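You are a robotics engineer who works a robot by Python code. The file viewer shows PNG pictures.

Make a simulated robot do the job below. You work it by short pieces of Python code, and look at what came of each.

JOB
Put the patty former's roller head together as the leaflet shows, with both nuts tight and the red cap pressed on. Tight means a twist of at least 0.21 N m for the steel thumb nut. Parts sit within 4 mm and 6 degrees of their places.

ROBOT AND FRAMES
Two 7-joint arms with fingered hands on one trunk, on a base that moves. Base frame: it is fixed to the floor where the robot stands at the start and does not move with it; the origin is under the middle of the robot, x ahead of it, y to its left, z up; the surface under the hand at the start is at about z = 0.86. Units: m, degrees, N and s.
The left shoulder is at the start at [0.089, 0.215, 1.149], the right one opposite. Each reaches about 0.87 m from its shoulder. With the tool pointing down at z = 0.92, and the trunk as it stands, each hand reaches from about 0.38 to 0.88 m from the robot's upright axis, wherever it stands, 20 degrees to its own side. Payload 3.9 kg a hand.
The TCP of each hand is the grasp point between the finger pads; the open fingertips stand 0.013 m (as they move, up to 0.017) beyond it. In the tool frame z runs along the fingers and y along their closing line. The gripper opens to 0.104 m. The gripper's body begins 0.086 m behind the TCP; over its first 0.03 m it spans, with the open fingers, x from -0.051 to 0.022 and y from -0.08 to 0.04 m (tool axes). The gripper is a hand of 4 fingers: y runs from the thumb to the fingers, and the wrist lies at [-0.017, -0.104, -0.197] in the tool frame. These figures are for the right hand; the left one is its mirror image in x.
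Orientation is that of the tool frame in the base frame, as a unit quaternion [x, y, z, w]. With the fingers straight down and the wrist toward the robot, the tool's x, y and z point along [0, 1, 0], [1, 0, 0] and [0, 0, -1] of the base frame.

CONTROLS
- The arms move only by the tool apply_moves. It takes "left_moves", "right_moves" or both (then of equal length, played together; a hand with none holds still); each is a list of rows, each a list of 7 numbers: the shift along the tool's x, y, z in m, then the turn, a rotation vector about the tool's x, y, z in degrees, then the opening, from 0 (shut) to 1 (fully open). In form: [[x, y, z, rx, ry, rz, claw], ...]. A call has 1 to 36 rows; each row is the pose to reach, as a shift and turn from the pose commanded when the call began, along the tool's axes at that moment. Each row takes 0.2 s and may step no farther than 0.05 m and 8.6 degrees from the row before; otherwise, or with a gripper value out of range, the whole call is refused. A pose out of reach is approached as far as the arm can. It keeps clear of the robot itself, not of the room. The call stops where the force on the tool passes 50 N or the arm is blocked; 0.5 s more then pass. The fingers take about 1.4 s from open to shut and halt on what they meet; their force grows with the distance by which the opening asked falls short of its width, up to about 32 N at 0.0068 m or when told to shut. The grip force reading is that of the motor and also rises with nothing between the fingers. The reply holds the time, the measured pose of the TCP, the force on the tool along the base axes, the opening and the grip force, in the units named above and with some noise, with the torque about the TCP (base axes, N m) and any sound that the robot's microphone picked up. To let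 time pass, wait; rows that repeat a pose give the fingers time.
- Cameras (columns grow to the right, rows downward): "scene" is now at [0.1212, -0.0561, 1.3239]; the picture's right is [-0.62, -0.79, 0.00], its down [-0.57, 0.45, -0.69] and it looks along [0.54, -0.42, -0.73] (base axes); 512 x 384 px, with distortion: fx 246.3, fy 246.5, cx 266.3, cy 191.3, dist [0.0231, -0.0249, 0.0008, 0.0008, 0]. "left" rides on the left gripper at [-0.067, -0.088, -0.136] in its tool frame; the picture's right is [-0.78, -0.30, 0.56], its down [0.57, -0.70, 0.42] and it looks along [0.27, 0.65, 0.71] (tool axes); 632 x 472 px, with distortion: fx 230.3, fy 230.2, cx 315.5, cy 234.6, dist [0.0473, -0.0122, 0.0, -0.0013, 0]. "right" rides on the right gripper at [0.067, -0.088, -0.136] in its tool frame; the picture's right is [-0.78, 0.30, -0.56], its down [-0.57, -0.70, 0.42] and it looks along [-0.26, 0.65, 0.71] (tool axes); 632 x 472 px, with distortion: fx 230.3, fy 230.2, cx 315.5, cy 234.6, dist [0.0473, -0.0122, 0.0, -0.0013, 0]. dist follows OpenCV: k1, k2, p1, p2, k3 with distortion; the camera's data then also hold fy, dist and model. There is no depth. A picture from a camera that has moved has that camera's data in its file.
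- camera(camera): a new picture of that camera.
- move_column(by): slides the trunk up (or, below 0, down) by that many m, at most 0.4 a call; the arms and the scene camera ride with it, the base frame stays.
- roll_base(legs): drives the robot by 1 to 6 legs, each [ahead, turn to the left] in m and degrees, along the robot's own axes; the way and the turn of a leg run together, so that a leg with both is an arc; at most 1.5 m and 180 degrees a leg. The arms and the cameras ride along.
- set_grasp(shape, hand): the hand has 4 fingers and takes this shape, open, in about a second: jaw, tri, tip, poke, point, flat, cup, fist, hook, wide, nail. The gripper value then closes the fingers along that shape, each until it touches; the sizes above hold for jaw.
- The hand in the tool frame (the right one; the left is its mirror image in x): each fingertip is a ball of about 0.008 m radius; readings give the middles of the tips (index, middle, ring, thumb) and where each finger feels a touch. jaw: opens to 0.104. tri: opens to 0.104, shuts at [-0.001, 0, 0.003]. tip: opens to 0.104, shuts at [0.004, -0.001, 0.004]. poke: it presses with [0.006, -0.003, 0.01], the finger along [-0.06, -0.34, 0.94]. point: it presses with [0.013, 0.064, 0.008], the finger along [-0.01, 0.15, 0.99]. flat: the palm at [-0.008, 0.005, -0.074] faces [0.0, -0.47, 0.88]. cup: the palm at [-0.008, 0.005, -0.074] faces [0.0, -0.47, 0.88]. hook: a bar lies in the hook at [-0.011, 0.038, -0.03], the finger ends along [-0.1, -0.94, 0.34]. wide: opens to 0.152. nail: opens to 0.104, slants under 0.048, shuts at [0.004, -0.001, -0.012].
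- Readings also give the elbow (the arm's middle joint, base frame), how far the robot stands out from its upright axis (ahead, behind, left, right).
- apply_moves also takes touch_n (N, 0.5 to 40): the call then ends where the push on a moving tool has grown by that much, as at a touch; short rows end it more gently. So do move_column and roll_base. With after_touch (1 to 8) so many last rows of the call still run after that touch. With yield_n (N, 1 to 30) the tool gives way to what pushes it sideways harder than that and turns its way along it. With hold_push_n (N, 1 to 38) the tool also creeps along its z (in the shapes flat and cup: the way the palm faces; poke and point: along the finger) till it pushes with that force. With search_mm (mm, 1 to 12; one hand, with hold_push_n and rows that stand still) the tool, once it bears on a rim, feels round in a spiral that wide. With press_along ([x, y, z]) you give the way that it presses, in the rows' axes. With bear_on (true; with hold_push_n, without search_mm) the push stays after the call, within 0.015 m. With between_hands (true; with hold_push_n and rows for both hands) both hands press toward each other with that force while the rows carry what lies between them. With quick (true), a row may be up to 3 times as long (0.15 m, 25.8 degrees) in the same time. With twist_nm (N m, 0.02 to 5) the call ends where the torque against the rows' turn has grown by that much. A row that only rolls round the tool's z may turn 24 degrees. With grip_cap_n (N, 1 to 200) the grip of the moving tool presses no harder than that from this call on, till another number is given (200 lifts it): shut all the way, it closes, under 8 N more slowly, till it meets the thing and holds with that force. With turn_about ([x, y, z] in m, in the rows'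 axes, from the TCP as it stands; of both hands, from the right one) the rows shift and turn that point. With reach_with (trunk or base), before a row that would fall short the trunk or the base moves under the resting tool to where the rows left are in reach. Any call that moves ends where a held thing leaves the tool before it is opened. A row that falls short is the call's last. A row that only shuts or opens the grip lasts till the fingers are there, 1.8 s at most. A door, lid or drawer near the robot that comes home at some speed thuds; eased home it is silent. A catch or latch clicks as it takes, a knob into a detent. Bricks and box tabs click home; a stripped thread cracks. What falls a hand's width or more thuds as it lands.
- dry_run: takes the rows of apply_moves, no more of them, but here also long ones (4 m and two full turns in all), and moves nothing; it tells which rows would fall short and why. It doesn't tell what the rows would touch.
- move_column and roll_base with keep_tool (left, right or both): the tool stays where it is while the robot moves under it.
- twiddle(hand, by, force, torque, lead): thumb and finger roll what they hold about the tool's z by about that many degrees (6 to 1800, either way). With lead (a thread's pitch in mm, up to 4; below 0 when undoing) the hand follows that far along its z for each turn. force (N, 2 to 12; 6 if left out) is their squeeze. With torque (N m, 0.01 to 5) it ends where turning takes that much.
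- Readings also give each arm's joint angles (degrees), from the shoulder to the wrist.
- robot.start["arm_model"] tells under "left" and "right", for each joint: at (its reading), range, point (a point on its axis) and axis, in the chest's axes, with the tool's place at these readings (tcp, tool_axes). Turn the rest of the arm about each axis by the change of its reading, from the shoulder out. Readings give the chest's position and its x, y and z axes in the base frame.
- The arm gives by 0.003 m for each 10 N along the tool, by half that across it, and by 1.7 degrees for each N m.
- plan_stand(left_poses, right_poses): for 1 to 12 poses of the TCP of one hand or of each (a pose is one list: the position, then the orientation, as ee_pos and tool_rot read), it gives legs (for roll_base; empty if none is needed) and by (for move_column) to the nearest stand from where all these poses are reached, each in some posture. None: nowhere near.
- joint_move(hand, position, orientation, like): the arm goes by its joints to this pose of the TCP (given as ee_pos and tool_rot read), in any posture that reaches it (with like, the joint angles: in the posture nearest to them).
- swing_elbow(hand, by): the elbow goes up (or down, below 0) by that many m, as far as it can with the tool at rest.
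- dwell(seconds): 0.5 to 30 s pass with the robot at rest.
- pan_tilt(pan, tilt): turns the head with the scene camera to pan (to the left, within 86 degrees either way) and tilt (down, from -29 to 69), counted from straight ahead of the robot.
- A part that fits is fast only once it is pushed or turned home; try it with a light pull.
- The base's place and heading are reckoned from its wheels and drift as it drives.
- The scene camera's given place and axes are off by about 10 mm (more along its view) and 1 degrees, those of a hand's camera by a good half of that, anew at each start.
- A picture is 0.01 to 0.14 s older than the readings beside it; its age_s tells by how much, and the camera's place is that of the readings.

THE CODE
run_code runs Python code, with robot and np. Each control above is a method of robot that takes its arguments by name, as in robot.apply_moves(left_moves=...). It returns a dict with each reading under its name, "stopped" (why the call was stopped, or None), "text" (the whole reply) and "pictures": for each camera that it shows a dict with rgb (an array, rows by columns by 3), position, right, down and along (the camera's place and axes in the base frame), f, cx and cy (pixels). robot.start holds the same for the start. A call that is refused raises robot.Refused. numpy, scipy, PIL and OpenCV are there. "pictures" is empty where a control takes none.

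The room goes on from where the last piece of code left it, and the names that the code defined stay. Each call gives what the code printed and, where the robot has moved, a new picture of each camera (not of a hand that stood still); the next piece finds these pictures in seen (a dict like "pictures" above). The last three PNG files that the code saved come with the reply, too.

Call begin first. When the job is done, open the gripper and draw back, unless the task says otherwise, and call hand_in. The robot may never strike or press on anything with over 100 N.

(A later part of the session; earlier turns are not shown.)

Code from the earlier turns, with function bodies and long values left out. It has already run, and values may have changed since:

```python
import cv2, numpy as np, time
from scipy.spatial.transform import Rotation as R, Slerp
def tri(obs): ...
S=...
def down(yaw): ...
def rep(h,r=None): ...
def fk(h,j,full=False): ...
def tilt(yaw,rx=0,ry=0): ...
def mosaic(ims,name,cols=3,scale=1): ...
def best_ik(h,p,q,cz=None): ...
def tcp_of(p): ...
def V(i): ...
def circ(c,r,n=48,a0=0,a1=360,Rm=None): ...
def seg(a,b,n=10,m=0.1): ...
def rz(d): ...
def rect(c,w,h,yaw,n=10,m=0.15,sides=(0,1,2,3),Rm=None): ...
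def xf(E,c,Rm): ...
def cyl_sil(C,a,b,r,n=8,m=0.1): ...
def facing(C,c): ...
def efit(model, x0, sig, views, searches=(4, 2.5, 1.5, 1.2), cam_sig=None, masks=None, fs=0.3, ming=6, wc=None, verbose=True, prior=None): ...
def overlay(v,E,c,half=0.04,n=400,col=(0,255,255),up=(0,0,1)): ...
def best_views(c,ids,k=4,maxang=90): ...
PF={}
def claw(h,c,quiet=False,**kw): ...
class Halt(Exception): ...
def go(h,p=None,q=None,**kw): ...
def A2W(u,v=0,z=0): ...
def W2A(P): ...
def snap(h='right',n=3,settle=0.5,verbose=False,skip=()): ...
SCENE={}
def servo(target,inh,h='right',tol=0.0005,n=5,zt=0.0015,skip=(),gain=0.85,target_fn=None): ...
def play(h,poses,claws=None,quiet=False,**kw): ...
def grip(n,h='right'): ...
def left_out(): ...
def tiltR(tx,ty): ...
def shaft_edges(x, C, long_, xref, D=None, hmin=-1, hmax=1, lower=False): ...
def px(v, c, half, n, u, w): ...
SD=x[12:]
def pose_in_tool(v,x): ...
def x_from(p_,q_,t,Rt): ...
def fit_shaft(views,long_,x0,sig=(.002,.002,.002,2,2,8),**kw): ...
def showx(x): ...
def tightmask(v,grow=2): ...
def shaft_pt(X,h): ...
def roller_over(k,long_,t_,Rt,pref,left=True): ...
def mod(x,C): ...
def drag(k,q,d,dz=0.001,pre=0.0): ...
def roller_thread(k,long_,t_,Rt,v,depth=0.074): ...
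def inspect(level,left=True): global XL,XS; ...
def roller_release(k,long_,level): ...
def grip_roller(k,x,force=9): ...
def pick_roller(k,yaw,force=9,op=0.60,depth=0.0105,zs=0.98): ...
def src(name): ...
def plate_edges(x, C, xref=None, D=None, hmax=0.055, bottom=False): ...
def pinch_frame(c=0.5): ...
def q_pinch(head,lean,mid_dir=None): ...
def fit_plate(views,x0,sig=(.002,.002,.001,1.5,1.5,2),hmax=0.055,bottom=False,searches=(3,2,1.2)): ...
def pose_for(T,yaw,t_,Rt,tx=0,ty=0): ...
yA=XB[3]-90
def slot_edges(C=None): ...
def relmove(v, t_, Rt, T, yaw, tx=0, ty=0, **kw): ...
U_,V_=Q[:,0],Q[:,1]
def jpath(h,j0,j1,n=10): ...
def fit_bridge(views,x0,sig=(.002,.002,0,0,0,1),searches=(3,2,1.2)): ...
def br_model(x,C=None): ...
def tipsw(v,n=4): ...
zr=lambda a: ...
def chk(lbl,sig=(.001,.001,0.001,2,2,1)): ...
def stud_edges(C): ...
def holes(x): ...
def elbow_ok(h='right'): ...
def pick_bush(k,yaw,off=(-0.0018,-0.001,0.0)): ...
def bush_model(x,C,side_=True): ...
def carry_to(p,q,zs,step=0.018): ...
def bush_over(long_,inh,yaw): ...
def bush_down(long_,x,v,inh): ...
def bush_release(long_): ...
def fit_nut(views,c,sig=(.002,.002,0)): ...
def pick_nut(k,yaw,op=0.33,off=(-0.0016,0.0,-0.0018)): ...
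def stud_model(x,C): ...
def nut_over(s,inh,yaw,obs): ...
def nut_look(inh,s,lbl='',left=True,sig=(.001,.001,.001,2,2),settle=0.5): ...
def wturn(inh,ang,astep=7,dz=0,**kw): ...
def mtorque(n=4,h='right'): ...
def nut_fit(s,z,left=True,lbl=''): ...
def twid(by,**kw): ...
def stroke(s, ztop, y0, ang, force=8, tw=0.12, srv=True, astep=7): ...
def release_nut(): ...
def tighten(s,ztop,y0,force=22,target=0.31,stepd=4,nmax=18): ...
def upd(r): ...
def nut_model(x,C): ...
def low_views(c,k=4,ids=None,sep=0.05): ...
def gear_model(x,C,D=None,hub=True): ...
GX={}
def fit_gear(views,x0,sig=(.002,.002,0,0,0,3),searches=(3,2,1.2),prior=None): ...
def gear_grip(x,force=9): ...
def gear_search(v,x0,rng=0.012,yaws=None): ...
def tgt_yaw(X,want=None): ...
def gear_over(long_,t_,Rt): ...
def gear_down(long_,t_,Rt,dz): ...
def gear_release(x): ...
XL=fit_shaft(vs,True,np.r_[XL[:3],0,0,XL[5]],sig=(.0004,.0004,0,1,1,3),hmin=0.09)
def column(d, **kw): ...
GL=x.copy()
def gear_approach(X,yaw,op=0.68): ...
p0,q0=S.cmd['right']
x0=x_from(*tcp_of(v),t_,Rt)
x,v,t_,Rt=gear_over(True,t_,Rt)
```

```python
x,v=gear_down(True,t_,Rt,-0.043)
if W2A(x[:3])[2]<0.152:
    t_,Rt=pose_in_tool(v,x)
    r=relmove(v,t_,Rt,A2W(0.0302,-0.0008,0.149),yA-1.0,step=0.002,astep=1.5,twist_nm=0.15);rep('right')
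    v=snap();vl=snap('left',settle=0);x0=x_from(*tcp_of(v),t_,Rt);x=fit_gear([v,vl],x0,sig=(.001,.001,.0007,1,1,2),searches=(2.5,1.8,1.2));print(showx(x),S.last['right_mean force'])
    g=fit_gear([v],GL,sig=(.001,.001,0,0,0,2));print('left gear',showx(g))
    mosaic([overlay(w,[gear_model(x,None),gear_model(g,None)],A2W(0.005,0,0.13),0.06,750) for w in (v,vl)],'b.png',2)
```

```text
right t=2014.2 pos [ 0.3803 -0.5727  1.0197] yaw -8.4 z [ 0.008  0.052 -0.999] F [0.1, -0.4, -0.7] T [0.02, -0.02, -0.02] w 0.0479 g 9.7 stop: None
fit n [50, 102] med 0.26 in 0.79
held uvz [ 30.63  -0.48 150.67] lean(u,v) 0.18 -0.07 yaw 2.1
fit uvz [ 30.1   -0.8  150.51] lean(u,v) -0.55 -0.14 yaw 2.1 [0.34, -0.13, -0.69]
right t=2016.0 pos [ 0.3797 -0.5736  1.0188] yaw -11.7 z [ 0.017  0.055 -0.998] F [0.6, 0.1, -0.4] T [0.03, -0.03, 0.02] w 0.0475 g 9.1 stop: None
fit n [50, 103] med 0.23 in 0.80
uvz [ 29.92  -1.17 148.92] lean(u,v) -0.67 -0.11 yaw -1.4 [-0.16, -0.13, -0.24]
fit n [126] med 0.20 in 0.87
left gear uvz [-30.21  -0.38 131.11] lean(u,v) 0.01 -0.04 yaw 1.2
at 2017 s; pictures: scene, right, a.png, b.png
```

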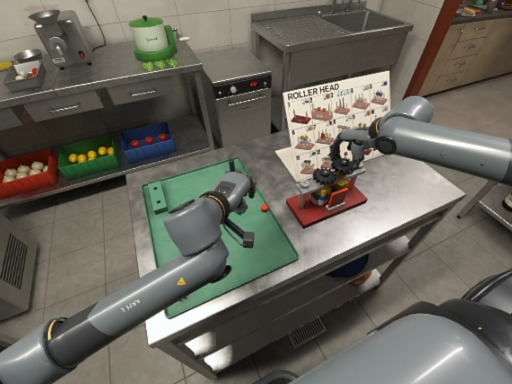

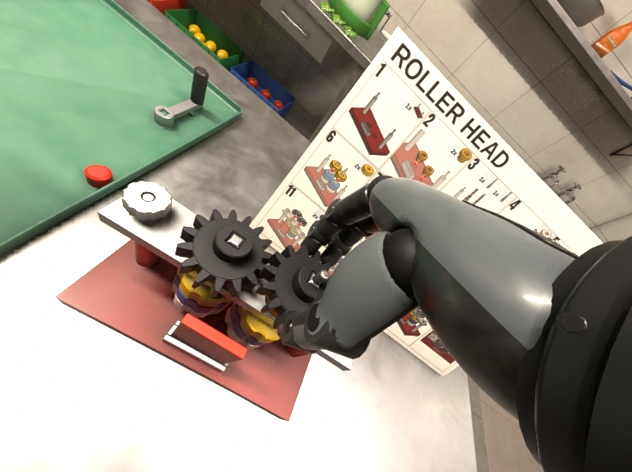

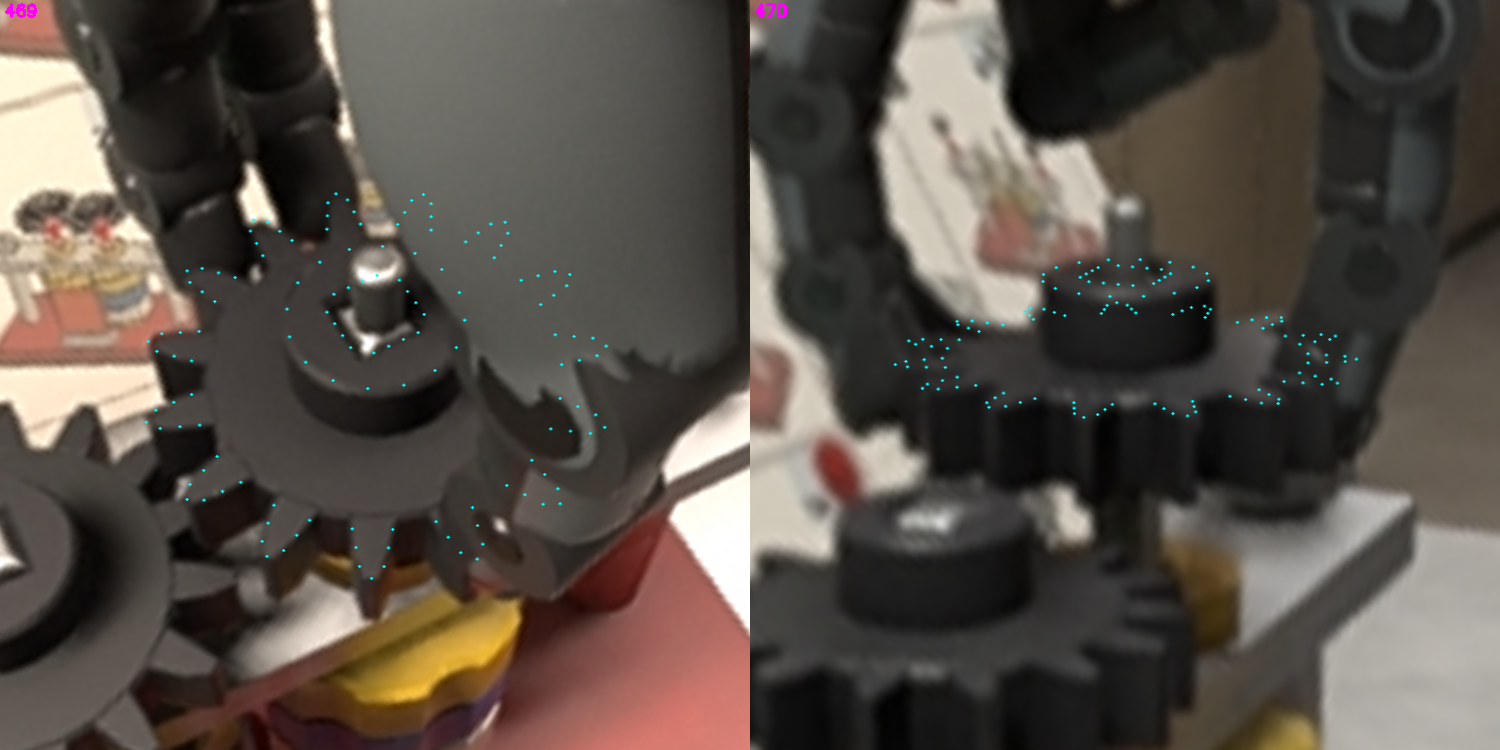

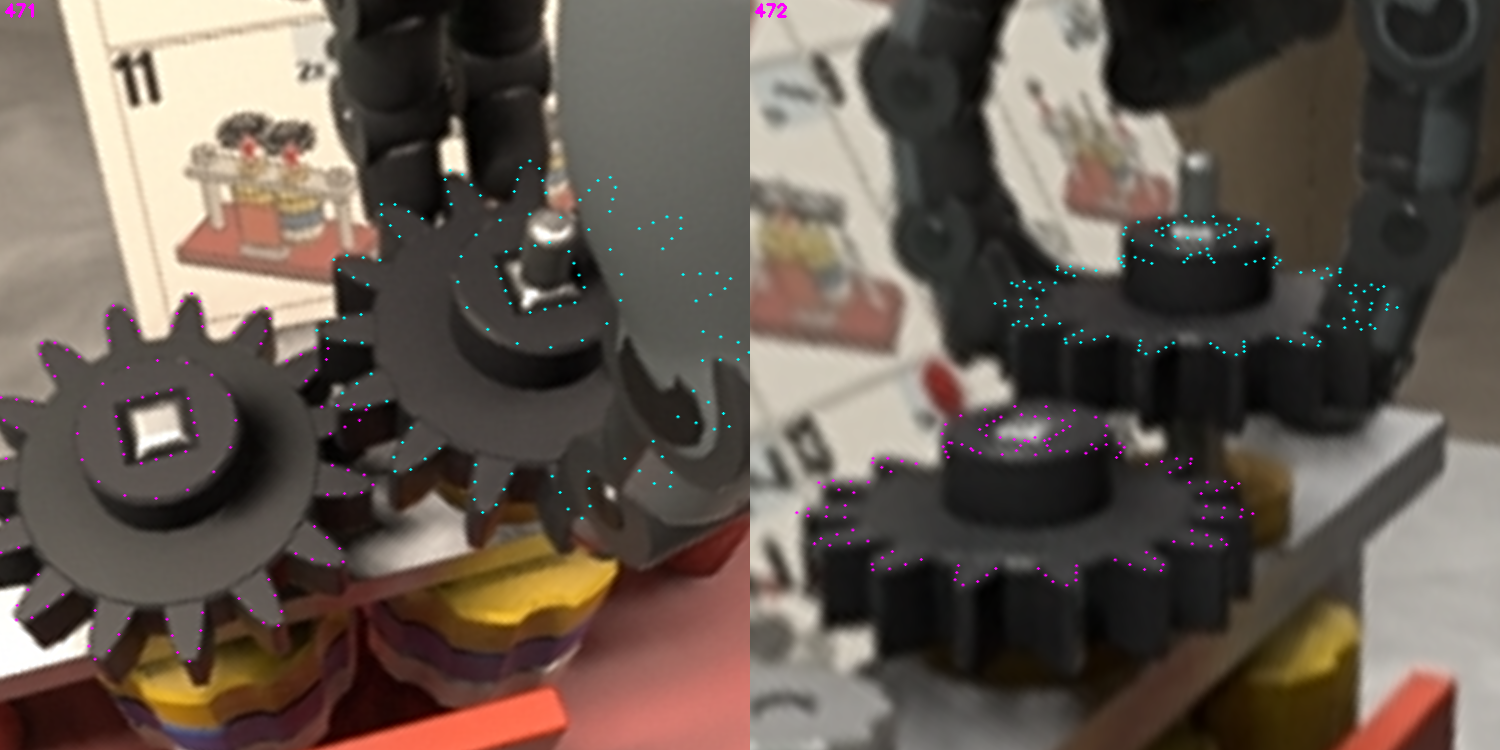

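```python
t_,Rt=pose_in_tool(v,x)
x,v=gear_down(True,t_,Rt,-0.023)
```

```text
right t=2020.1 pos [ 0.3784 -0.5726  0.999 ] yaw -11.7 z [ 0.017  0.055 -0.998] F [1.2, -0.5, 0.5] T [0.0, -0.03, 0.02] w 0.048 g 9.0 stop: stopped in row 15 (right hand): the force on the tool changed by as much as was asked; the commanded pose now lies on the row's line, as far along as the tool got
fit n [46, 108] med 0.34 in 0.69
held uvz [ 29.73  -2.56 130.96] lean(u,v) -0.66 -0.10 yaw -1.4
fit uvz [ 29.74  -2.   131.29] lean(u,v) -0.68 -0.24 yaw -1.5 [0.62, -0.67, 1.18]
at 2021 s; pictures: scene, right, a.png
```

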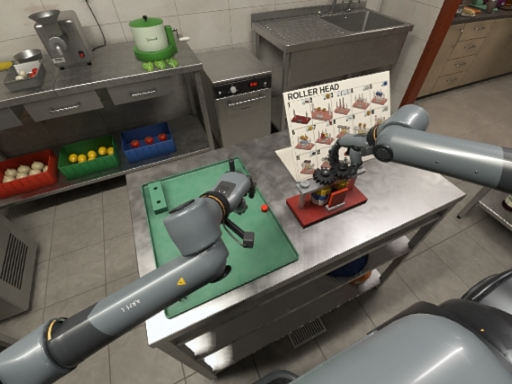

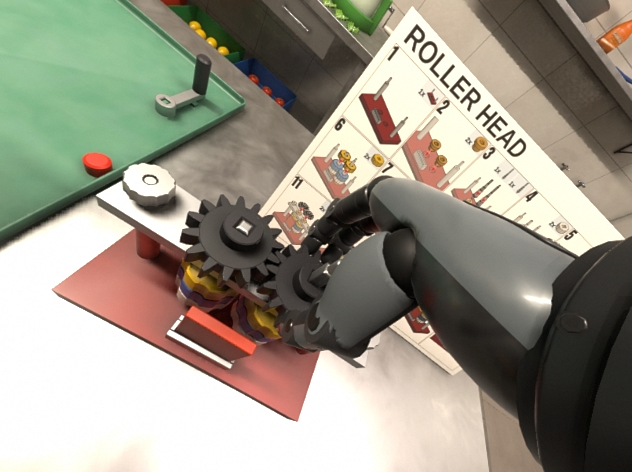

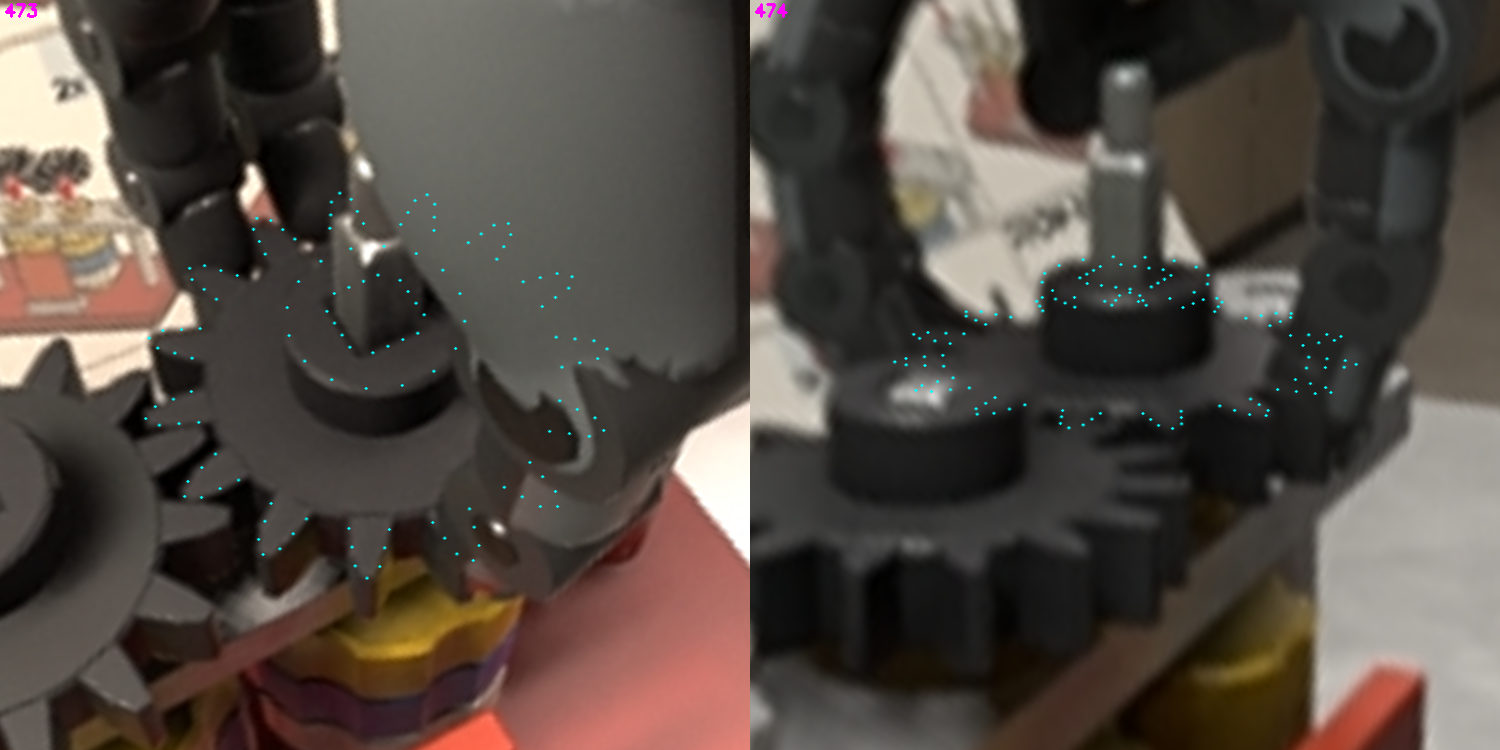

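```python
go('right',S.cmd['right'][0]+V_*0.0015,step=0.001,ease=False)
def gear_release(x):
    claw('right',0.0,grip_cap_n=3,quiet=True);claw('right',0.76,quiet=True);print(S.last.get('right_touch'),S.last['right_force'])
    r=go('right',np.r_[S.cmd['right'][0][:2],1.09],step=0.008,touch_n=2.5)
    if r['stopped']: rep('right');raise Halt('touch going up')
    vs=[snap('left')]
    go('right',A2W(0.07,-0.02,0.225),tilt(-5,0));vs.append(snap())
    x=fit_gear(vs,x,sig=(.001,.001,.001,1,1,3));print(showx(x),x[5]-yA)
    return x,vs
GR,vs=gear_release(x)
GL=fit_gear(vs,GL,sig=(.001,.001,.001,1,1,3));print(showx(GL))
XL=fit_shaft(vs,True,np.r_[XL[:3],0,0,XL[5]-2],sig=(.0004,.0004,0,1,1,3),hmin=0.122);print('L',showx(XL),W2A(shaft_pt(XL,SD[13])))
mosaic([overlay(w,[gear_model(GR,None),gear_model(GL,None),shaft_edges(XL,w['position'],True,XL,hmin=0.122)],A2W(0,0,0.125),0.075,800) for w in vs],'a.png',2)
elbow_ok()
```

```text
None [-0.1, 0.4, 0.2]
fit n [118, 128] med 0.25 in 0.78
uvz [ 29.65  -0.37 131.24] lean(u,v) -0.21 -0.11 yaw -1.9 -1.9254533094292157
fit n [114, 134] med 0.21 in 0.84
uvz [-30.21  -0.43 131.21] lean(u,v) 0.14 -0.11 yaw 0.7
fit n [35, 26] med 0.09 in 0.90
L uvz [29.92 -1.34 13.3 ] lean(u,v) -0.09 0.30 yaw 1.6 [ 0.0297 -0.0006  0.1623]
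j [-26.3, 84.8, 28.9, 111.9, 87.2, -58.0, 2.8] elbow [-0.0889, -0.506, 1.2759]
at 2030 s; pictures: scene, right, a.png
```

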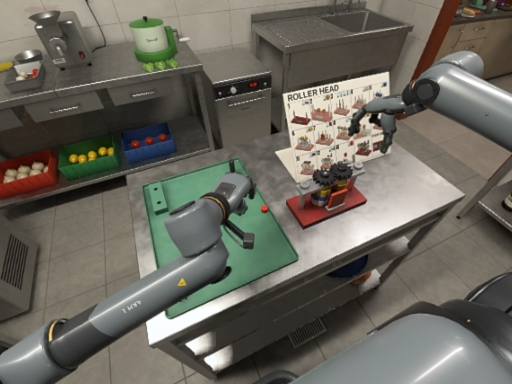

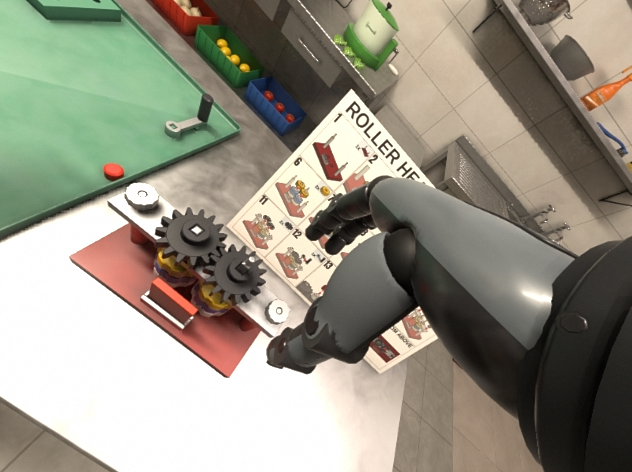

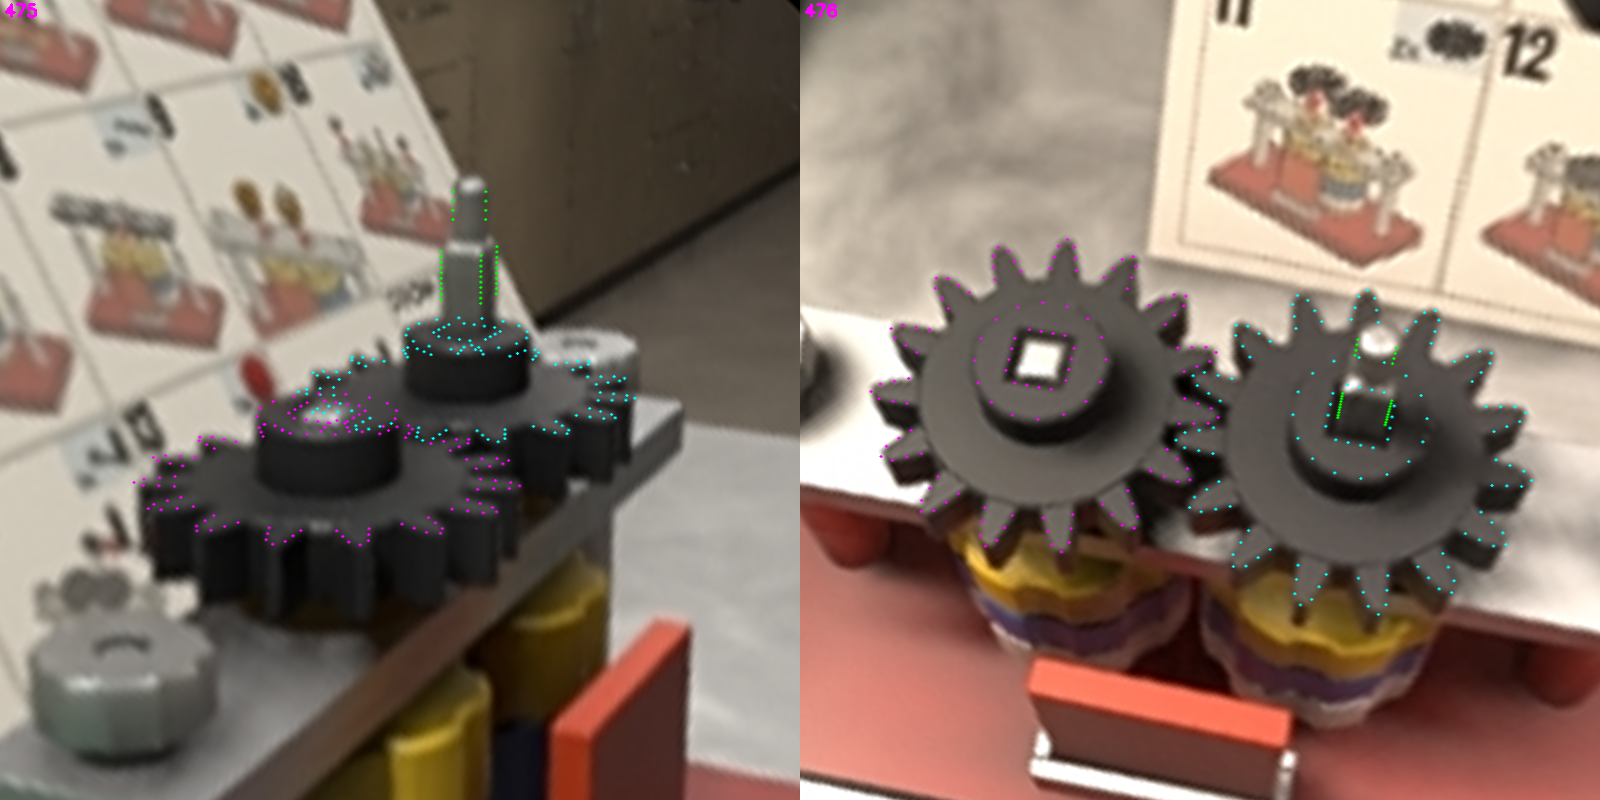

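```python
R_ids=[i for i,s in enumerate(S.shots) if s['hand']!='scene']
c=np.array([0.658,-0.3775,0.885]);ids=best_views(c,R_ids,400)
az=lambda i:facing(V(i)['position'],c);dist=lambda i:np.linalg.norm(V(i)['position']-c)
sel=[]
for i in sorted(ids,key=dist):
    if all(np.linalg.norm(V(i)['position']-V(j)['position'])>0.06 for j in sel): sel.append(i)
sel=sel[:8];print([(i,round(az(i)),round(dist(i),2)) for i in sel])
mosaic([overlay(V(i),np.zeros((0,6)),c,0.06,450) for i in sel],'a.png',4)
```

```text
[(219, 99, np.float64(0.29)), (5, 158, np.float64(0.33)), (359, 172, np.float64(0.34)), (214, 105, np.float64(0.35)), (107, -178, np.float64(0.37)), (36, 161, np.float64(0.37)), (188, -171, np.float64(0.39)), (32, 147, np.float64(0.4))]
at 2030 s; pictures: a.png
```

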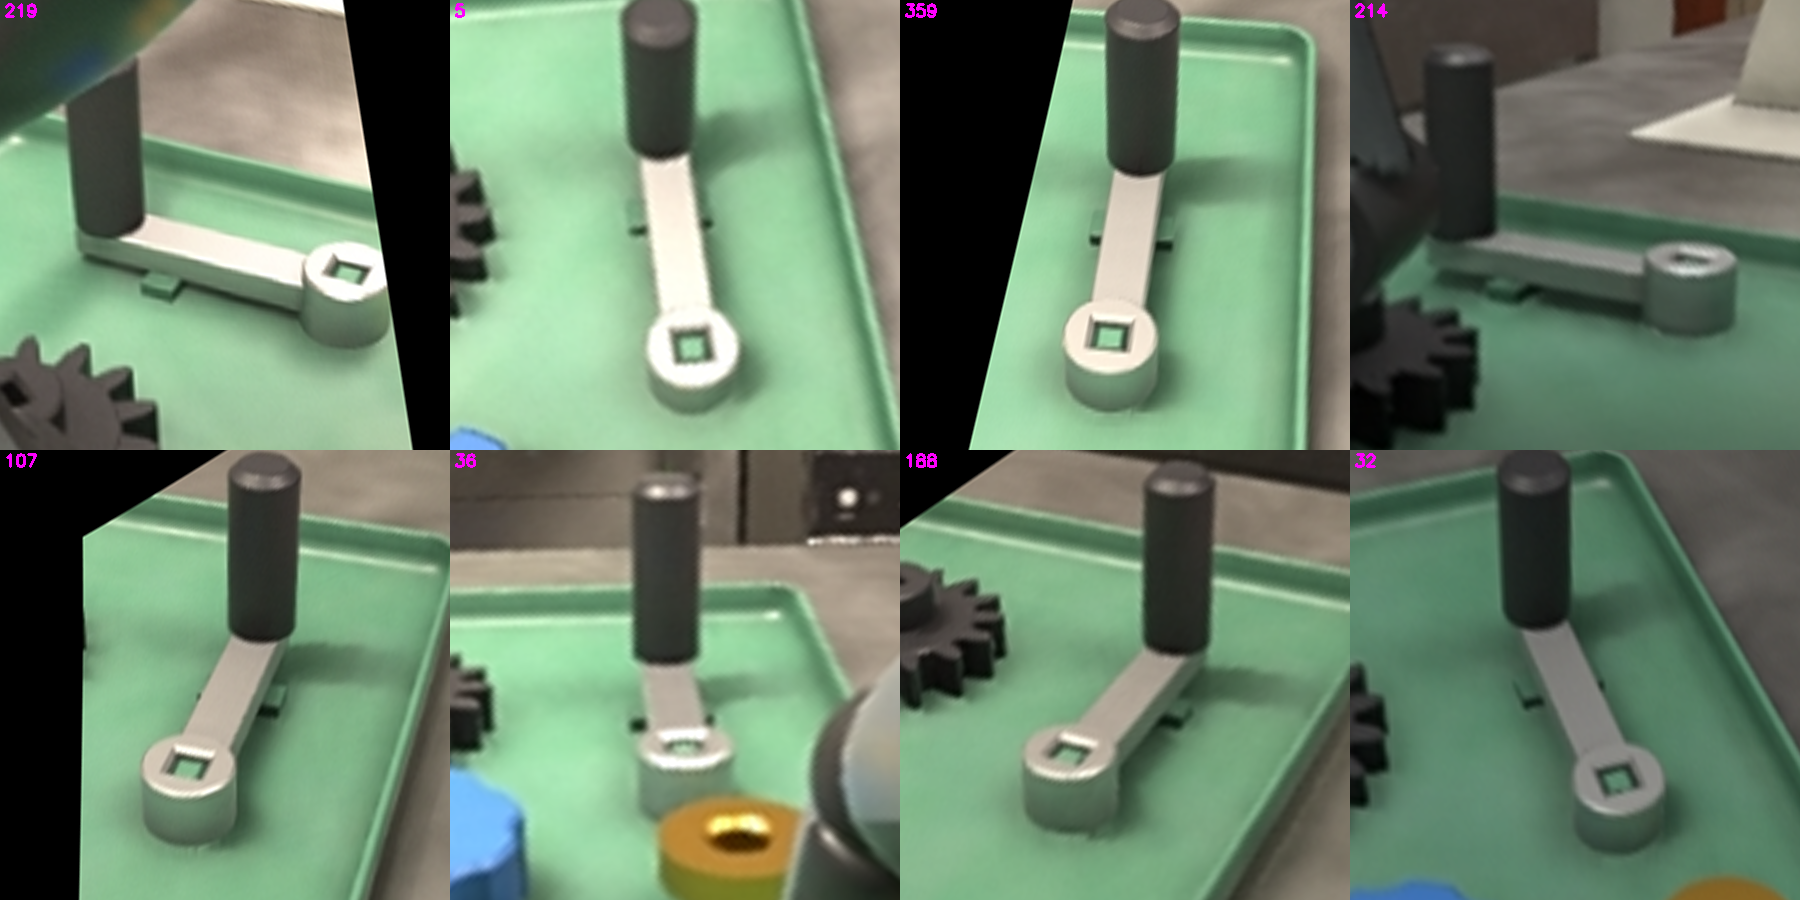

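```python
CD=np.array([0.0122,0.0105,0.0068,0.004,0.014,0.069,0.0085,0.047,0.017])  # hub r, sq, arm half width, arm top drop, arm bottom drop, knob dist, knob r, knob top, hub height
def crank_model(x,C,D=None,xref=None,low=True):
    hr,sq,w,a0,a1,L,kr,kt,hh=CD if D is None else D
    xref=x if xref is None else xref
    Rm=tiltR(x[3],x[4])@rz(x[5]);Cl=Rm.T@(C-np.array(x[:3]));Cr=(tiltR(xref[3],xref[4])@rz(xref[5])).T@(C-np.array(xref[:3]))
    el=np.degrees(np.arctan2(Cr[2],np.linalg.norm(Cr[:2])));sd=np.sign(Cr[1]);E=[]
    if el>18: E+=[rect([0,0,0],sq,sq,0,4,0.2)]
    E+=[circ([0,0,-0.0004],hr,20,35,325)]
    for s in(1,-1): E.append(seg([0.014,s*w,-a0],[0.056,s*w,-a0],9))
    if abs(Cr[1])>0.4*Cr[2]: E.append(seg([0.014,sd*w,-a1],[0.044,sd*w,-a1],7))
    E.append(cyl_sil(Cl,[L,0,0.0],[L,0,kt-0.004],kr,8))
    E.append(circ([L,0,kt],kr-0.002,10))
    if el<55:
        E.append(cyl_sil(Cl,[0,0,-0.002],[0,0,-hh+0.002],hr,3,0.2))
        a=np.degrees(np.arctan2(Cr[1],Cr[0]));E.append(circ([0,0,-hh+0.0005],hr,8,a-50,a+50))
    return xf(np.vstack(E),np.array(x[:3]),Rm)
vs=[V(i) for i in sel]+[V(i) for i in(450,208,218)]
x0=np.r_[PF['crank'][:3],0,0,-14.6]
x,vs2=efit(lambda x,C:crank_model(x[:6],C,x[6:],x0),np.r_[x0,CD],[.001,.001,.001,0,0,1,.0005,.001,.001,.002,.002,.002,.001,.002,.001],vs,masks=[tightmask(w) for w in vs],searches=(3,2,1.5,1.2),cam_sig=(0.0003,0.0005));print(x)
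CD=x[6:].copy();XC=x[:6].copy()
mosaic([overlay(w,crank_model(XC,w['position']),c,0.06,450) for w in vs2],'a.png',4)
```

```text
fit n [73, 79, 83, 77, 81, 85, 95, 85, 30, 45, 94] med 0.15 in 0.87
[  0.6248  -0.369    0.8814   0.       0.     -14.7517   0.0118   0.0105   0.0068   0.0039   0.0121   0.07     0.0098   0.0447   0.0174]
at 2030 s; pictures: a.png
```

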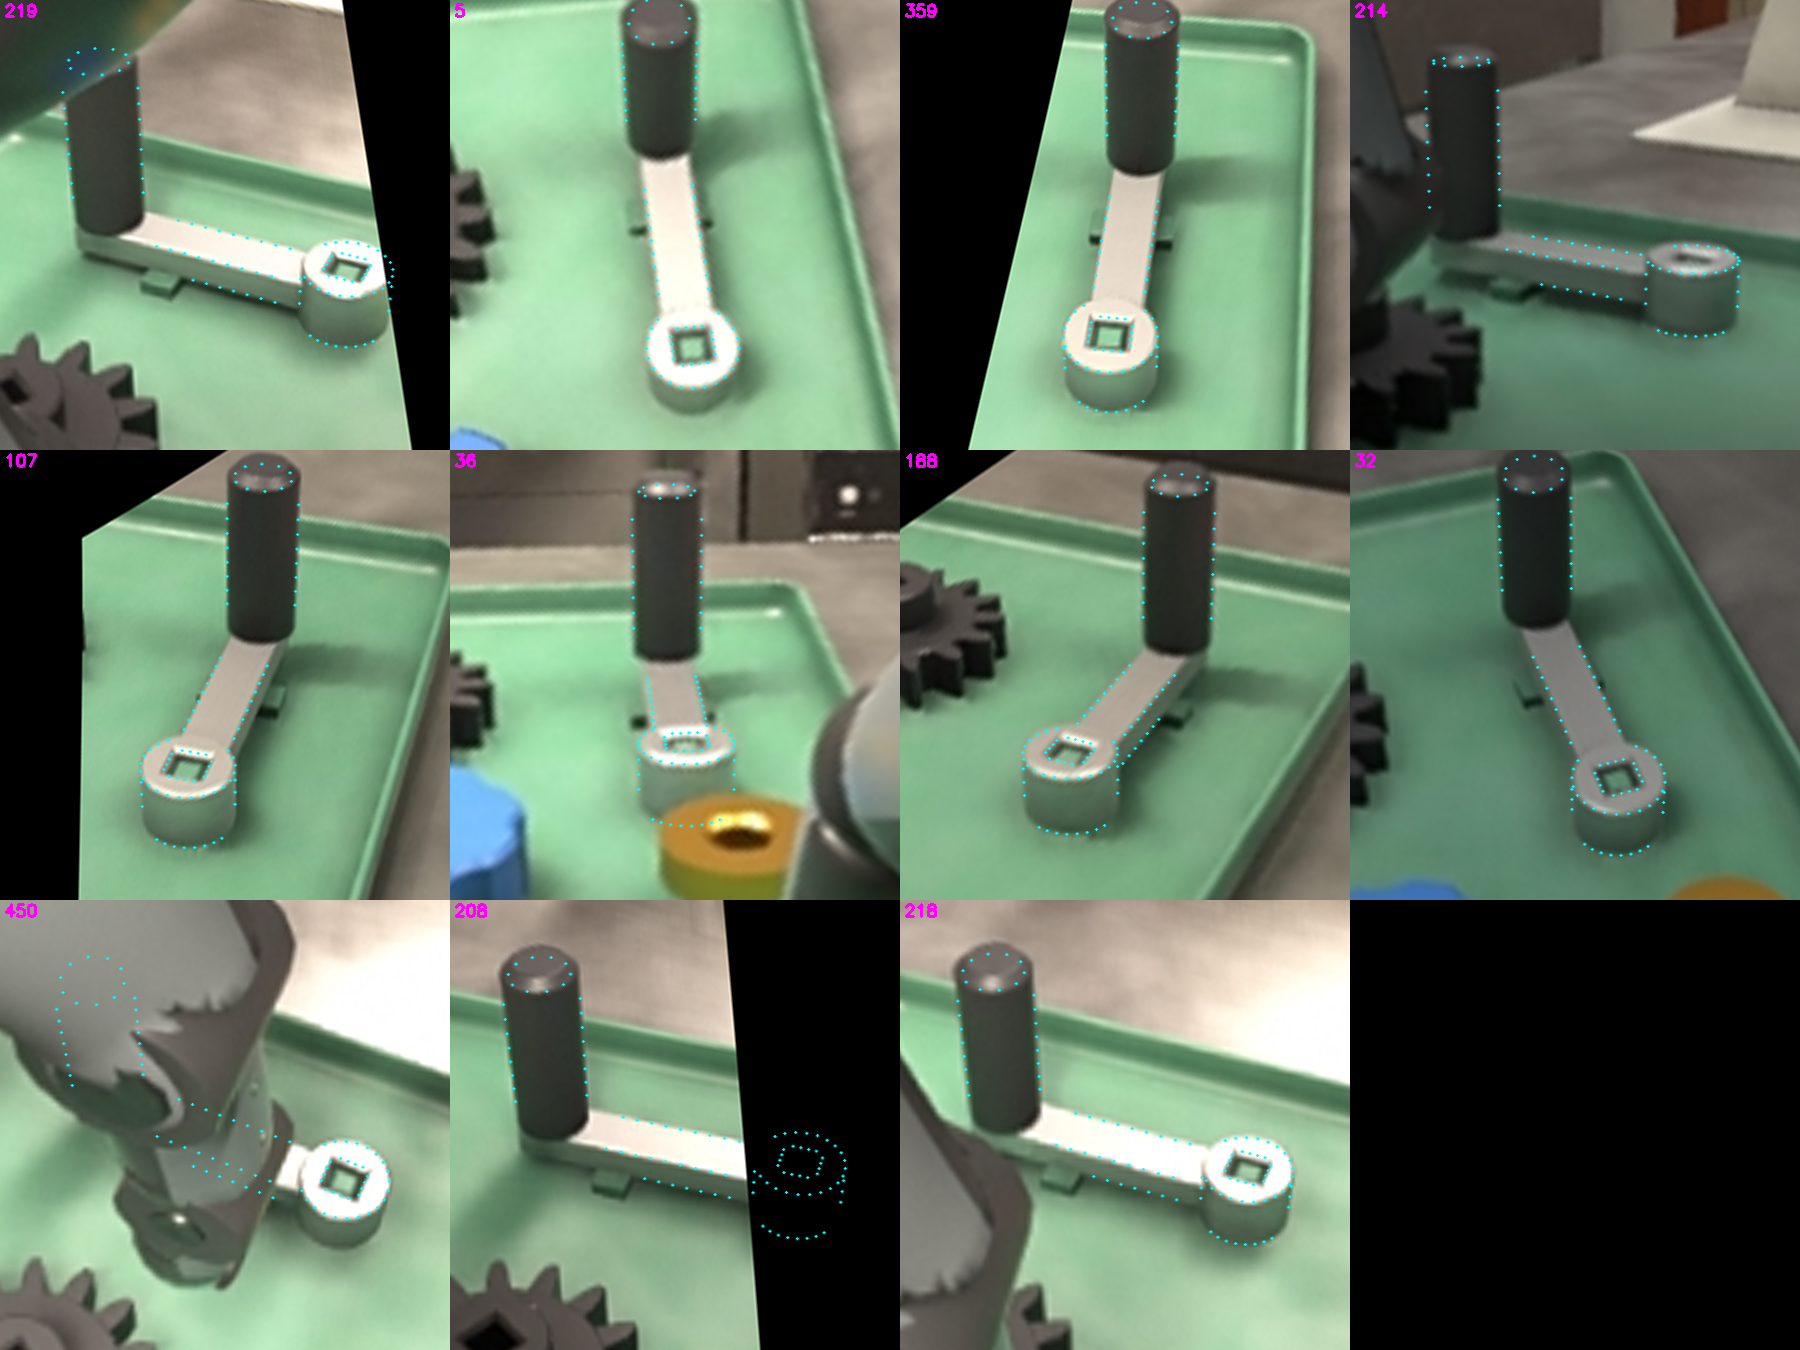

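```python
ims=[]
c1=A2W(-0.045,0.17,0.21)
for i in(476,449,424,475): ims.append(overlay(V(i),np.zeros((0,6)),c1,0.08,450))
mosaic(ims,'a.png',4)
qc_=tilt(XC[5]+90,0,2);offc=np.array([0.024,-0.001,-0.0045])
pc_=XC[:3]-qc_.apply(offc);print(pc_)
def arm_pts(j,cz):
    ch=np.array(S.last['chest position']);ch[2]=cz;Rh=R.from_euler('z',S.last['robot x, y, heading'][2],degrees=True)
    P,Q,pts,axs=fk('right',j,True);return ch+Rh.apply(pts)
for cz in(1.10,1.15,1.20,1.25):
  for dz in(0,0.06):
    j,c_=best_ik('right',pc_+[0,0,dz],qc_,cz)
    print(cz,dz,None if j is None else (j.round(0),round(c_,2),[(W2A(p)*1000).round(0) for p in arm_pts(j,cz)[[3,5,6]]]))
```

```text
[ 0.6481 -0.3741  0.876 ]
1.1 0 None
1.1 0.06 None
1.15 0 None
1.15 0.06 None
1.2 0 None
1.2 0.06 None
1.25 0 None
1.25 0.06 None
at 2030 s; pictures: a.png
```

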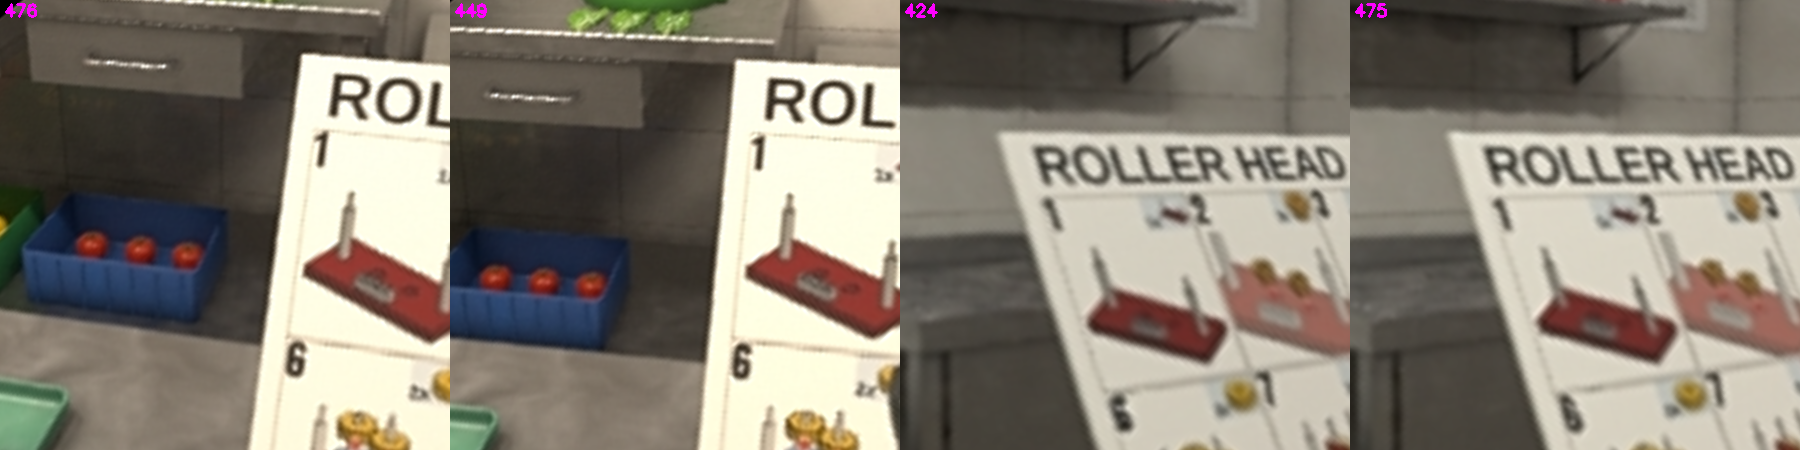

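```python
TLc,res_=tri([px(V(476),c1,0.08,450,302,55),px(V(449),c1,0.08,450,735-450,60),px(V(424),c1,0.08,450,998-900,132),px(V(475),c1,0.08,450,1448-1350,131)]);print(W2A(TLc),res_)
for ry in(-8,-12,-16):
  qc_=tilt(XC[5]+90,0,ry);pc_=XC[:3]+rz(XC[5])@[0.024,0,-0.004]
  for cz in(1.10,1.16,1.22):
    j,c_=best_ik('right',pc_,qc_,cz)
    print('arm',ry,cz,None if j is None else (j.round(0),round(c_,2),[(W2A(p)*1000).round(0) for p in arm_pts(j,cz)[[3,5]]]))
K_=XC[:3]+rz(XC[5])@[0.07,0,0.025]
for yw in(-15,0,15,30):
    j,c_=best_ik('right',K_,down(yw),1.19);print('knob pick',yw,None if j is None else (j.round(0),round(c_,2),[(W2A(p)*1000).round(0) for p in arm_pts(j,1.19)[[3,5]]]))
    for cz in(1.30,1.38):
      for z in(0.175,0.215):
        j,c_=best_ik('right',A2W(0.10,0,z),down(yw-90),cz);print('   place',yw-90,cz,z,None if j is None else (j.round(0),round(c_,2)))
```

```text
[-0.0342  0.2637  0.2444] [0.0005227574738299991, 0.00011233110075461238, 8.702696984828908e-05, 0.0004857025140351037]
arm -8 1.1 (array([ 69.,  36., -37.,  45.,  93., -84., -77.]), 0.46, [array([-114., -154.,  181.]), array([-126.,  199.,  193.])])
arm -8 1.16 (array([ 66.,  31., -34.,  39.,  88., -81., -83.]), 0.46, [array([-132., -153.,  218.]), array([-126.,  199.,  193.])])
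arm -8 1.22 None
arm -12 1.1 (array([ 65.,  40., -37.,  54.,  94., -79., -75.]), 0.38, [array([ -91., -165.,  169.]), array([-126.,  185.,  192.])])
arm -12 1.16 (array([ 61.,  35., -35.,  50.,  90., -77., -80.]), 0.36, [array([-105., -167.,  202.]), array([-126.,  185.,  192.])])
arm -12 1.22 (array([ 61.,  29., -34.,  39.,  88., -73., -88.]), 0.4, [array([-131., -163.,  249.]), array([-126.,  185.,  192.])])
arm -16 1.1 (array([ 62.,  43., -38.,  62.,  94., -75., -74.]), 0.33, [array([ -73., -176.,  162.]), array([-126.,  171.,  190.])])
arm -16 1.16 (array([ 58.,  38., -35.,  58.,  89., -73., -79.]), 0.3, [array([ -87., -179.,  191.]), array([-126.,  171.,  190.])])
arm -16 1.22 (array([ 56.,  33., -34.,  50.,  87., -69., -86.]), 0.3, [array([-107., -178.,  233.]), array([-126.,  171.,  190.])])
knob pick -15 (array([ 61.,  40., -57.,  67.,  47., -57.,  43.]), 0.1, [array([ -87., -177.,  228.]), array([-214.,  151.,  222.])])
   place -105 1.3 0.175 (array([  21.,   28.,   10.,   95.,  -14., -112.,   71.]), 0.97)
   place -105 1.3 0.215 (array([  29.,   19.,   20.,   93.,  -29., -112.,   58.]), 0.98)
   place -105 1.38 0.175 (array([  13.,   34.,    1.,   92.,   -4., -104.,   84.]), 0.76)
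   place -105 1.38 0.215 (array([ 21.,  79., -34., 104.,  45., -96., 117.]), 0.88)
knob pick 0 (array([ 58.,  38., -49.,  64.,  54., -55.,  19.]), 0.08, [array([ -90., -179.,  217.]), array([-188.,  159.,  222.])])
   place -90 1.3 0.175 (array([  8.,  68.,  -9., 108.,  32., -99.,  93.]), 0.74)
   place -90 1.3 0.215 (array([  10.,   70.,   -7.,  109.,   35., -103.,   91.]), 0.84)
   place -90 1.38 0.175 (array([  7.,  69., -21., 103.,  30., -88., 100.]), 0.55)
   place -90 1.38 0.215 (array([  7.,  69., -15., 106.,  31., -94.,  97.]), 0.64)
knob pick 15 (array([ 59.,  35., -42.,  58.,  65., -57.,  -6.]), 0.1, [array([-102., -174.,  218.]), array([-164.,  173.,  222.])])
   place -75 1.3 0.175 (array([  1.,  68.,  -3., 111.,  33., -89.,  79.]), 0.55)
   place -75 1.3 0.215 (array([  3.,  71.,   0., 112.,  37., -93.,  78.]), 0.63)
   place -75 1.38 0.175 (array([ -0.,  62.,  -9., 105.,  24., -82.,  81.]), 0.39)
   place -75 1.38 0.215 (array([  0.,  65.,  -6., 108.,  28., -85.,  80.]), 0.47)
knob pick 30 (array([ 64.,  32., -40.,  45.,  77., -61., -32.]), 0.17, [array([-125., -159.,  237.]), array([-145.,  193.,  222.])])
   place -60 1.3 0.175 (array([ -5.,  68.,   3., 112.,  36., -80.,  64.]), 0.42)
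   place -60 1.3 0.215 (array([ -3.,  70.,   7., 113.,  40., -84.,  63.]), 0.49)
   place -60 1.38 0.175 (array([ -6.,  62.,  -4., 106.,  27., -72.,  66.]), 0.29)
   place -60 1.38 0.215 (array([ -5.,  65.,  -0., 110.,  31., -76.,  65.]), 0.35)
at 2030 s; pictures: none, as the robot has not moved
```

```python
left_out()
r=upd(robot.swing_elbow(hand='right',by=-0.10));elbow_ok()
go('right',[0.45,-0.42,1.11],down(-10))
go('right',[0.57,-0.28,1.11],down(0));elbow_ok()
column(1.19-S.last['chest position'][2])
claw('right',0.30,quiet=True)
qk=down(15);K_=XC[:3]+rz(XC[5])@[CD[5],0,0];K_[2]=0.897;offk=np.array([-0.0015,-0.001,0.0035])
go('right',K_+[0,0,0.075]-qk.apply(offk),qk);elbow_ok()
def fit_crank(views,x0,sig=(.002,.002,0,0,0,2),searches=(3,2,1.2)):
    x0=np.array(x0);x,_=efit(lambda x,C:crank_model(x,C,None,x0),x0,sig,views,masks=[tightmask(w) for w in views],searches=searches);return x
v,e=servo(K_+[0,0,0.05],offk,tol=0.0008,n=3,zt=0.002)
x=fit_crank([v],XC);print(x-XC,W2A(S.last['right_elbow']))
mosaic([overlay(v,crank_model(x,v['position']),c,0.08,800)],'a.png',1)
```

```text
j [-9.0, 66.4, 26.2, 112.8, 73.9, -76.6, -0.1] elbow [-0.0643, -0.4937, 1.1774]
j [47.1, 46.5, -36.6, 110.3, 45.5, -82.9, 41.0] elbow [0.1828, -0.4538, 1.1743]
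chest [-0.0003, -0.0011, 1.1906] None
j [62.0, 37.1, -38.3, 61.8, 63.6, -64.4, -4.1] elbow [0.2517, -0.4066, 1.1219]
  servo err [ -1.34  -0.12 -24.01]
  servo err [-0.85  0.32  0.03]
  servo err [-0.73  0.19 -0.  ]
fit n [69] med 0.14 in 0.84
[0.0004 0.0002 0.     0.     0.     0.0417] [-0.0986 -0.1709  0.23  ]
at 2050 s; pictures: scene, right, left, a.png
```

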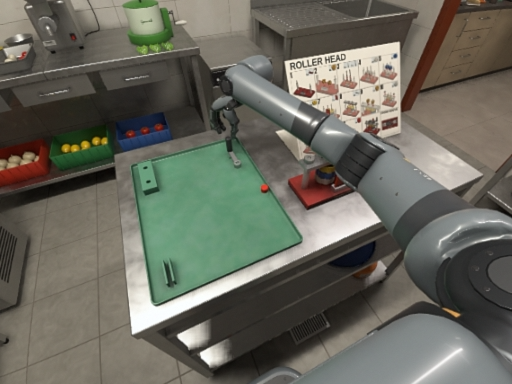

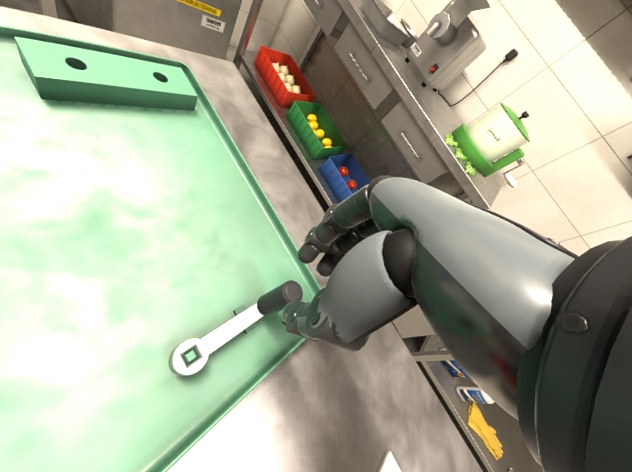

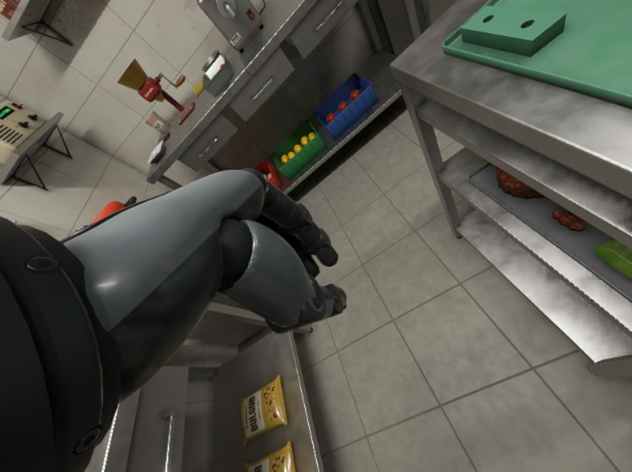

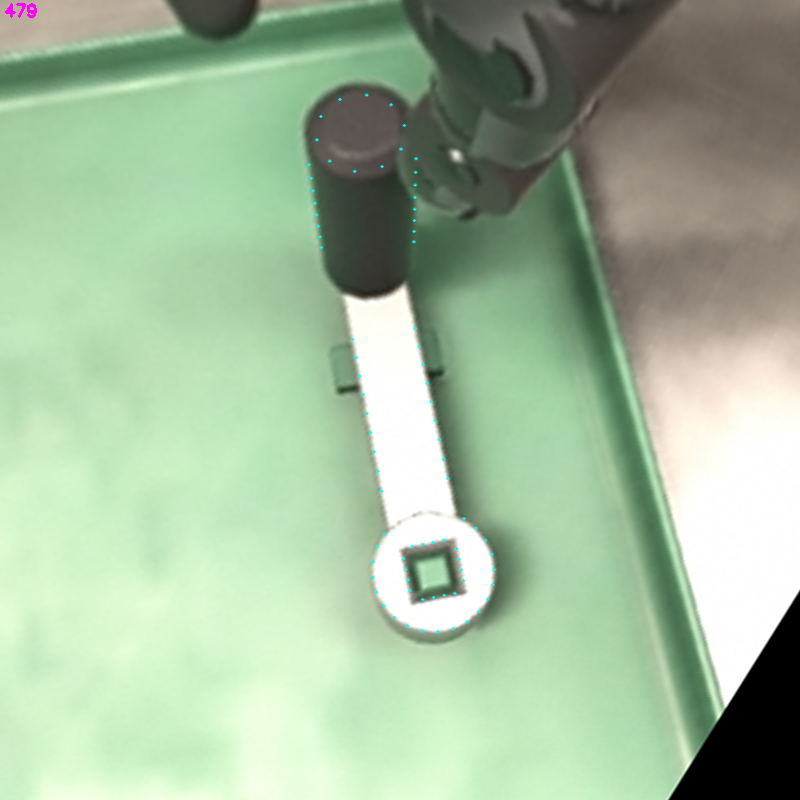

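```python
XC=x.copy();K_=XC[:3]+rz(XC[5])@[CD[5],0,0];K_[2]=0.897
r=go('right',S.cmd['right'][0]+e+[0,0,-0.05],step=0.005,touch_n=2.5);rep('right')
if r['stopped']: raise Halt('touch')
v,e=servo(K_,offk,tol=0.0006,n=4,zt=0.001)
grip(12)
v=snap(settle=0);x=fit_crank([v],XC,sig=(.001,.001,0.0003,1,1,2));t_,Rt=pose_in_tool(v,x);print('held',x-XC,t_*1000)
im1=overlay(v,crank_model(x,v['position']),c,0.07,700)
r=go('right',S.cmd['right'][0]+[0,0,0.024],step=0.002,touch_n=3);rep('right')
for k in range(2):
    v=snap(settle=0.5+3*k);x0=x_from(*tcp_of(v),t_,Rt);x=fit_crank([v],x0,sig=(.001,.001,0.002,2,2,2));print('lifted',(x-x0)*[1e3,1e3,1e3,1,1,1],S.last['right_mean force'],S.last['right_gripper_width'])
mosaic([im1,overlay(v,crank_model(x,v['position']),c+[0,0,0.024],0.07,700)],'a.png',2)
```

```text
right t=2052.9 pos [ 0.6905 -0.3853  0.9014] yaw 15.3 z [-0.001 -0.004 -1.   ] F [0.0, 0.0, -0.4] T [0.02, -0.01, 0.0] w 0.0308 g 0.1 stop: None
  servo err [ 1.95  0.2  -1.14]
  servo err [0.43 0.14 0.21]
grip w 0.0121 g 9.8 F [-0.41, -0.27, -0.18] touch [[0.0056, 0.0085, 0.0042], [-0.0063, 0.0081, 0.0028], None, [0.0002, -0.0092, 0.0031]] tips [[0.0077, 0.0132, 0.0043], [-0.0106, 0.0123, 0.0029], [-0.03, -0.0063, -0.0611], [0.0002, -0.0165, 0.0035]]
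fit n [49] med 0.14 in 0.82
held [ 0.0001 -0.001  -0.     -0.237   0.3202  0.2289] [ 32.3974 -60.0351  18.9992]
right t=2059.4 pos [ 0.6933 -0.3875  0.9252] yaw 15.3 z [ 0.001 -0.006 -1.   ] F [-0.8, 0.6, -0.9] T [0.03, -0.01, 0.01] w 0.0122 g 11.9 stop: None
fit n [54] med 0.15 in 0.81
lifted [ 0.2129  0.4196 -0.067  -1.7777  2.0775 -0.3081] [-0.37, -0.26, -0.28] 0.0122
fit n [53] med 0.12 in 0.91
lifted [-0.2491 -0.8914 -0.1822 -1.3311  2.0311  0.6255] [0.02, 0.05, -0.68] 0.012
at 2063 s; pictures: scene, right, a.png
```

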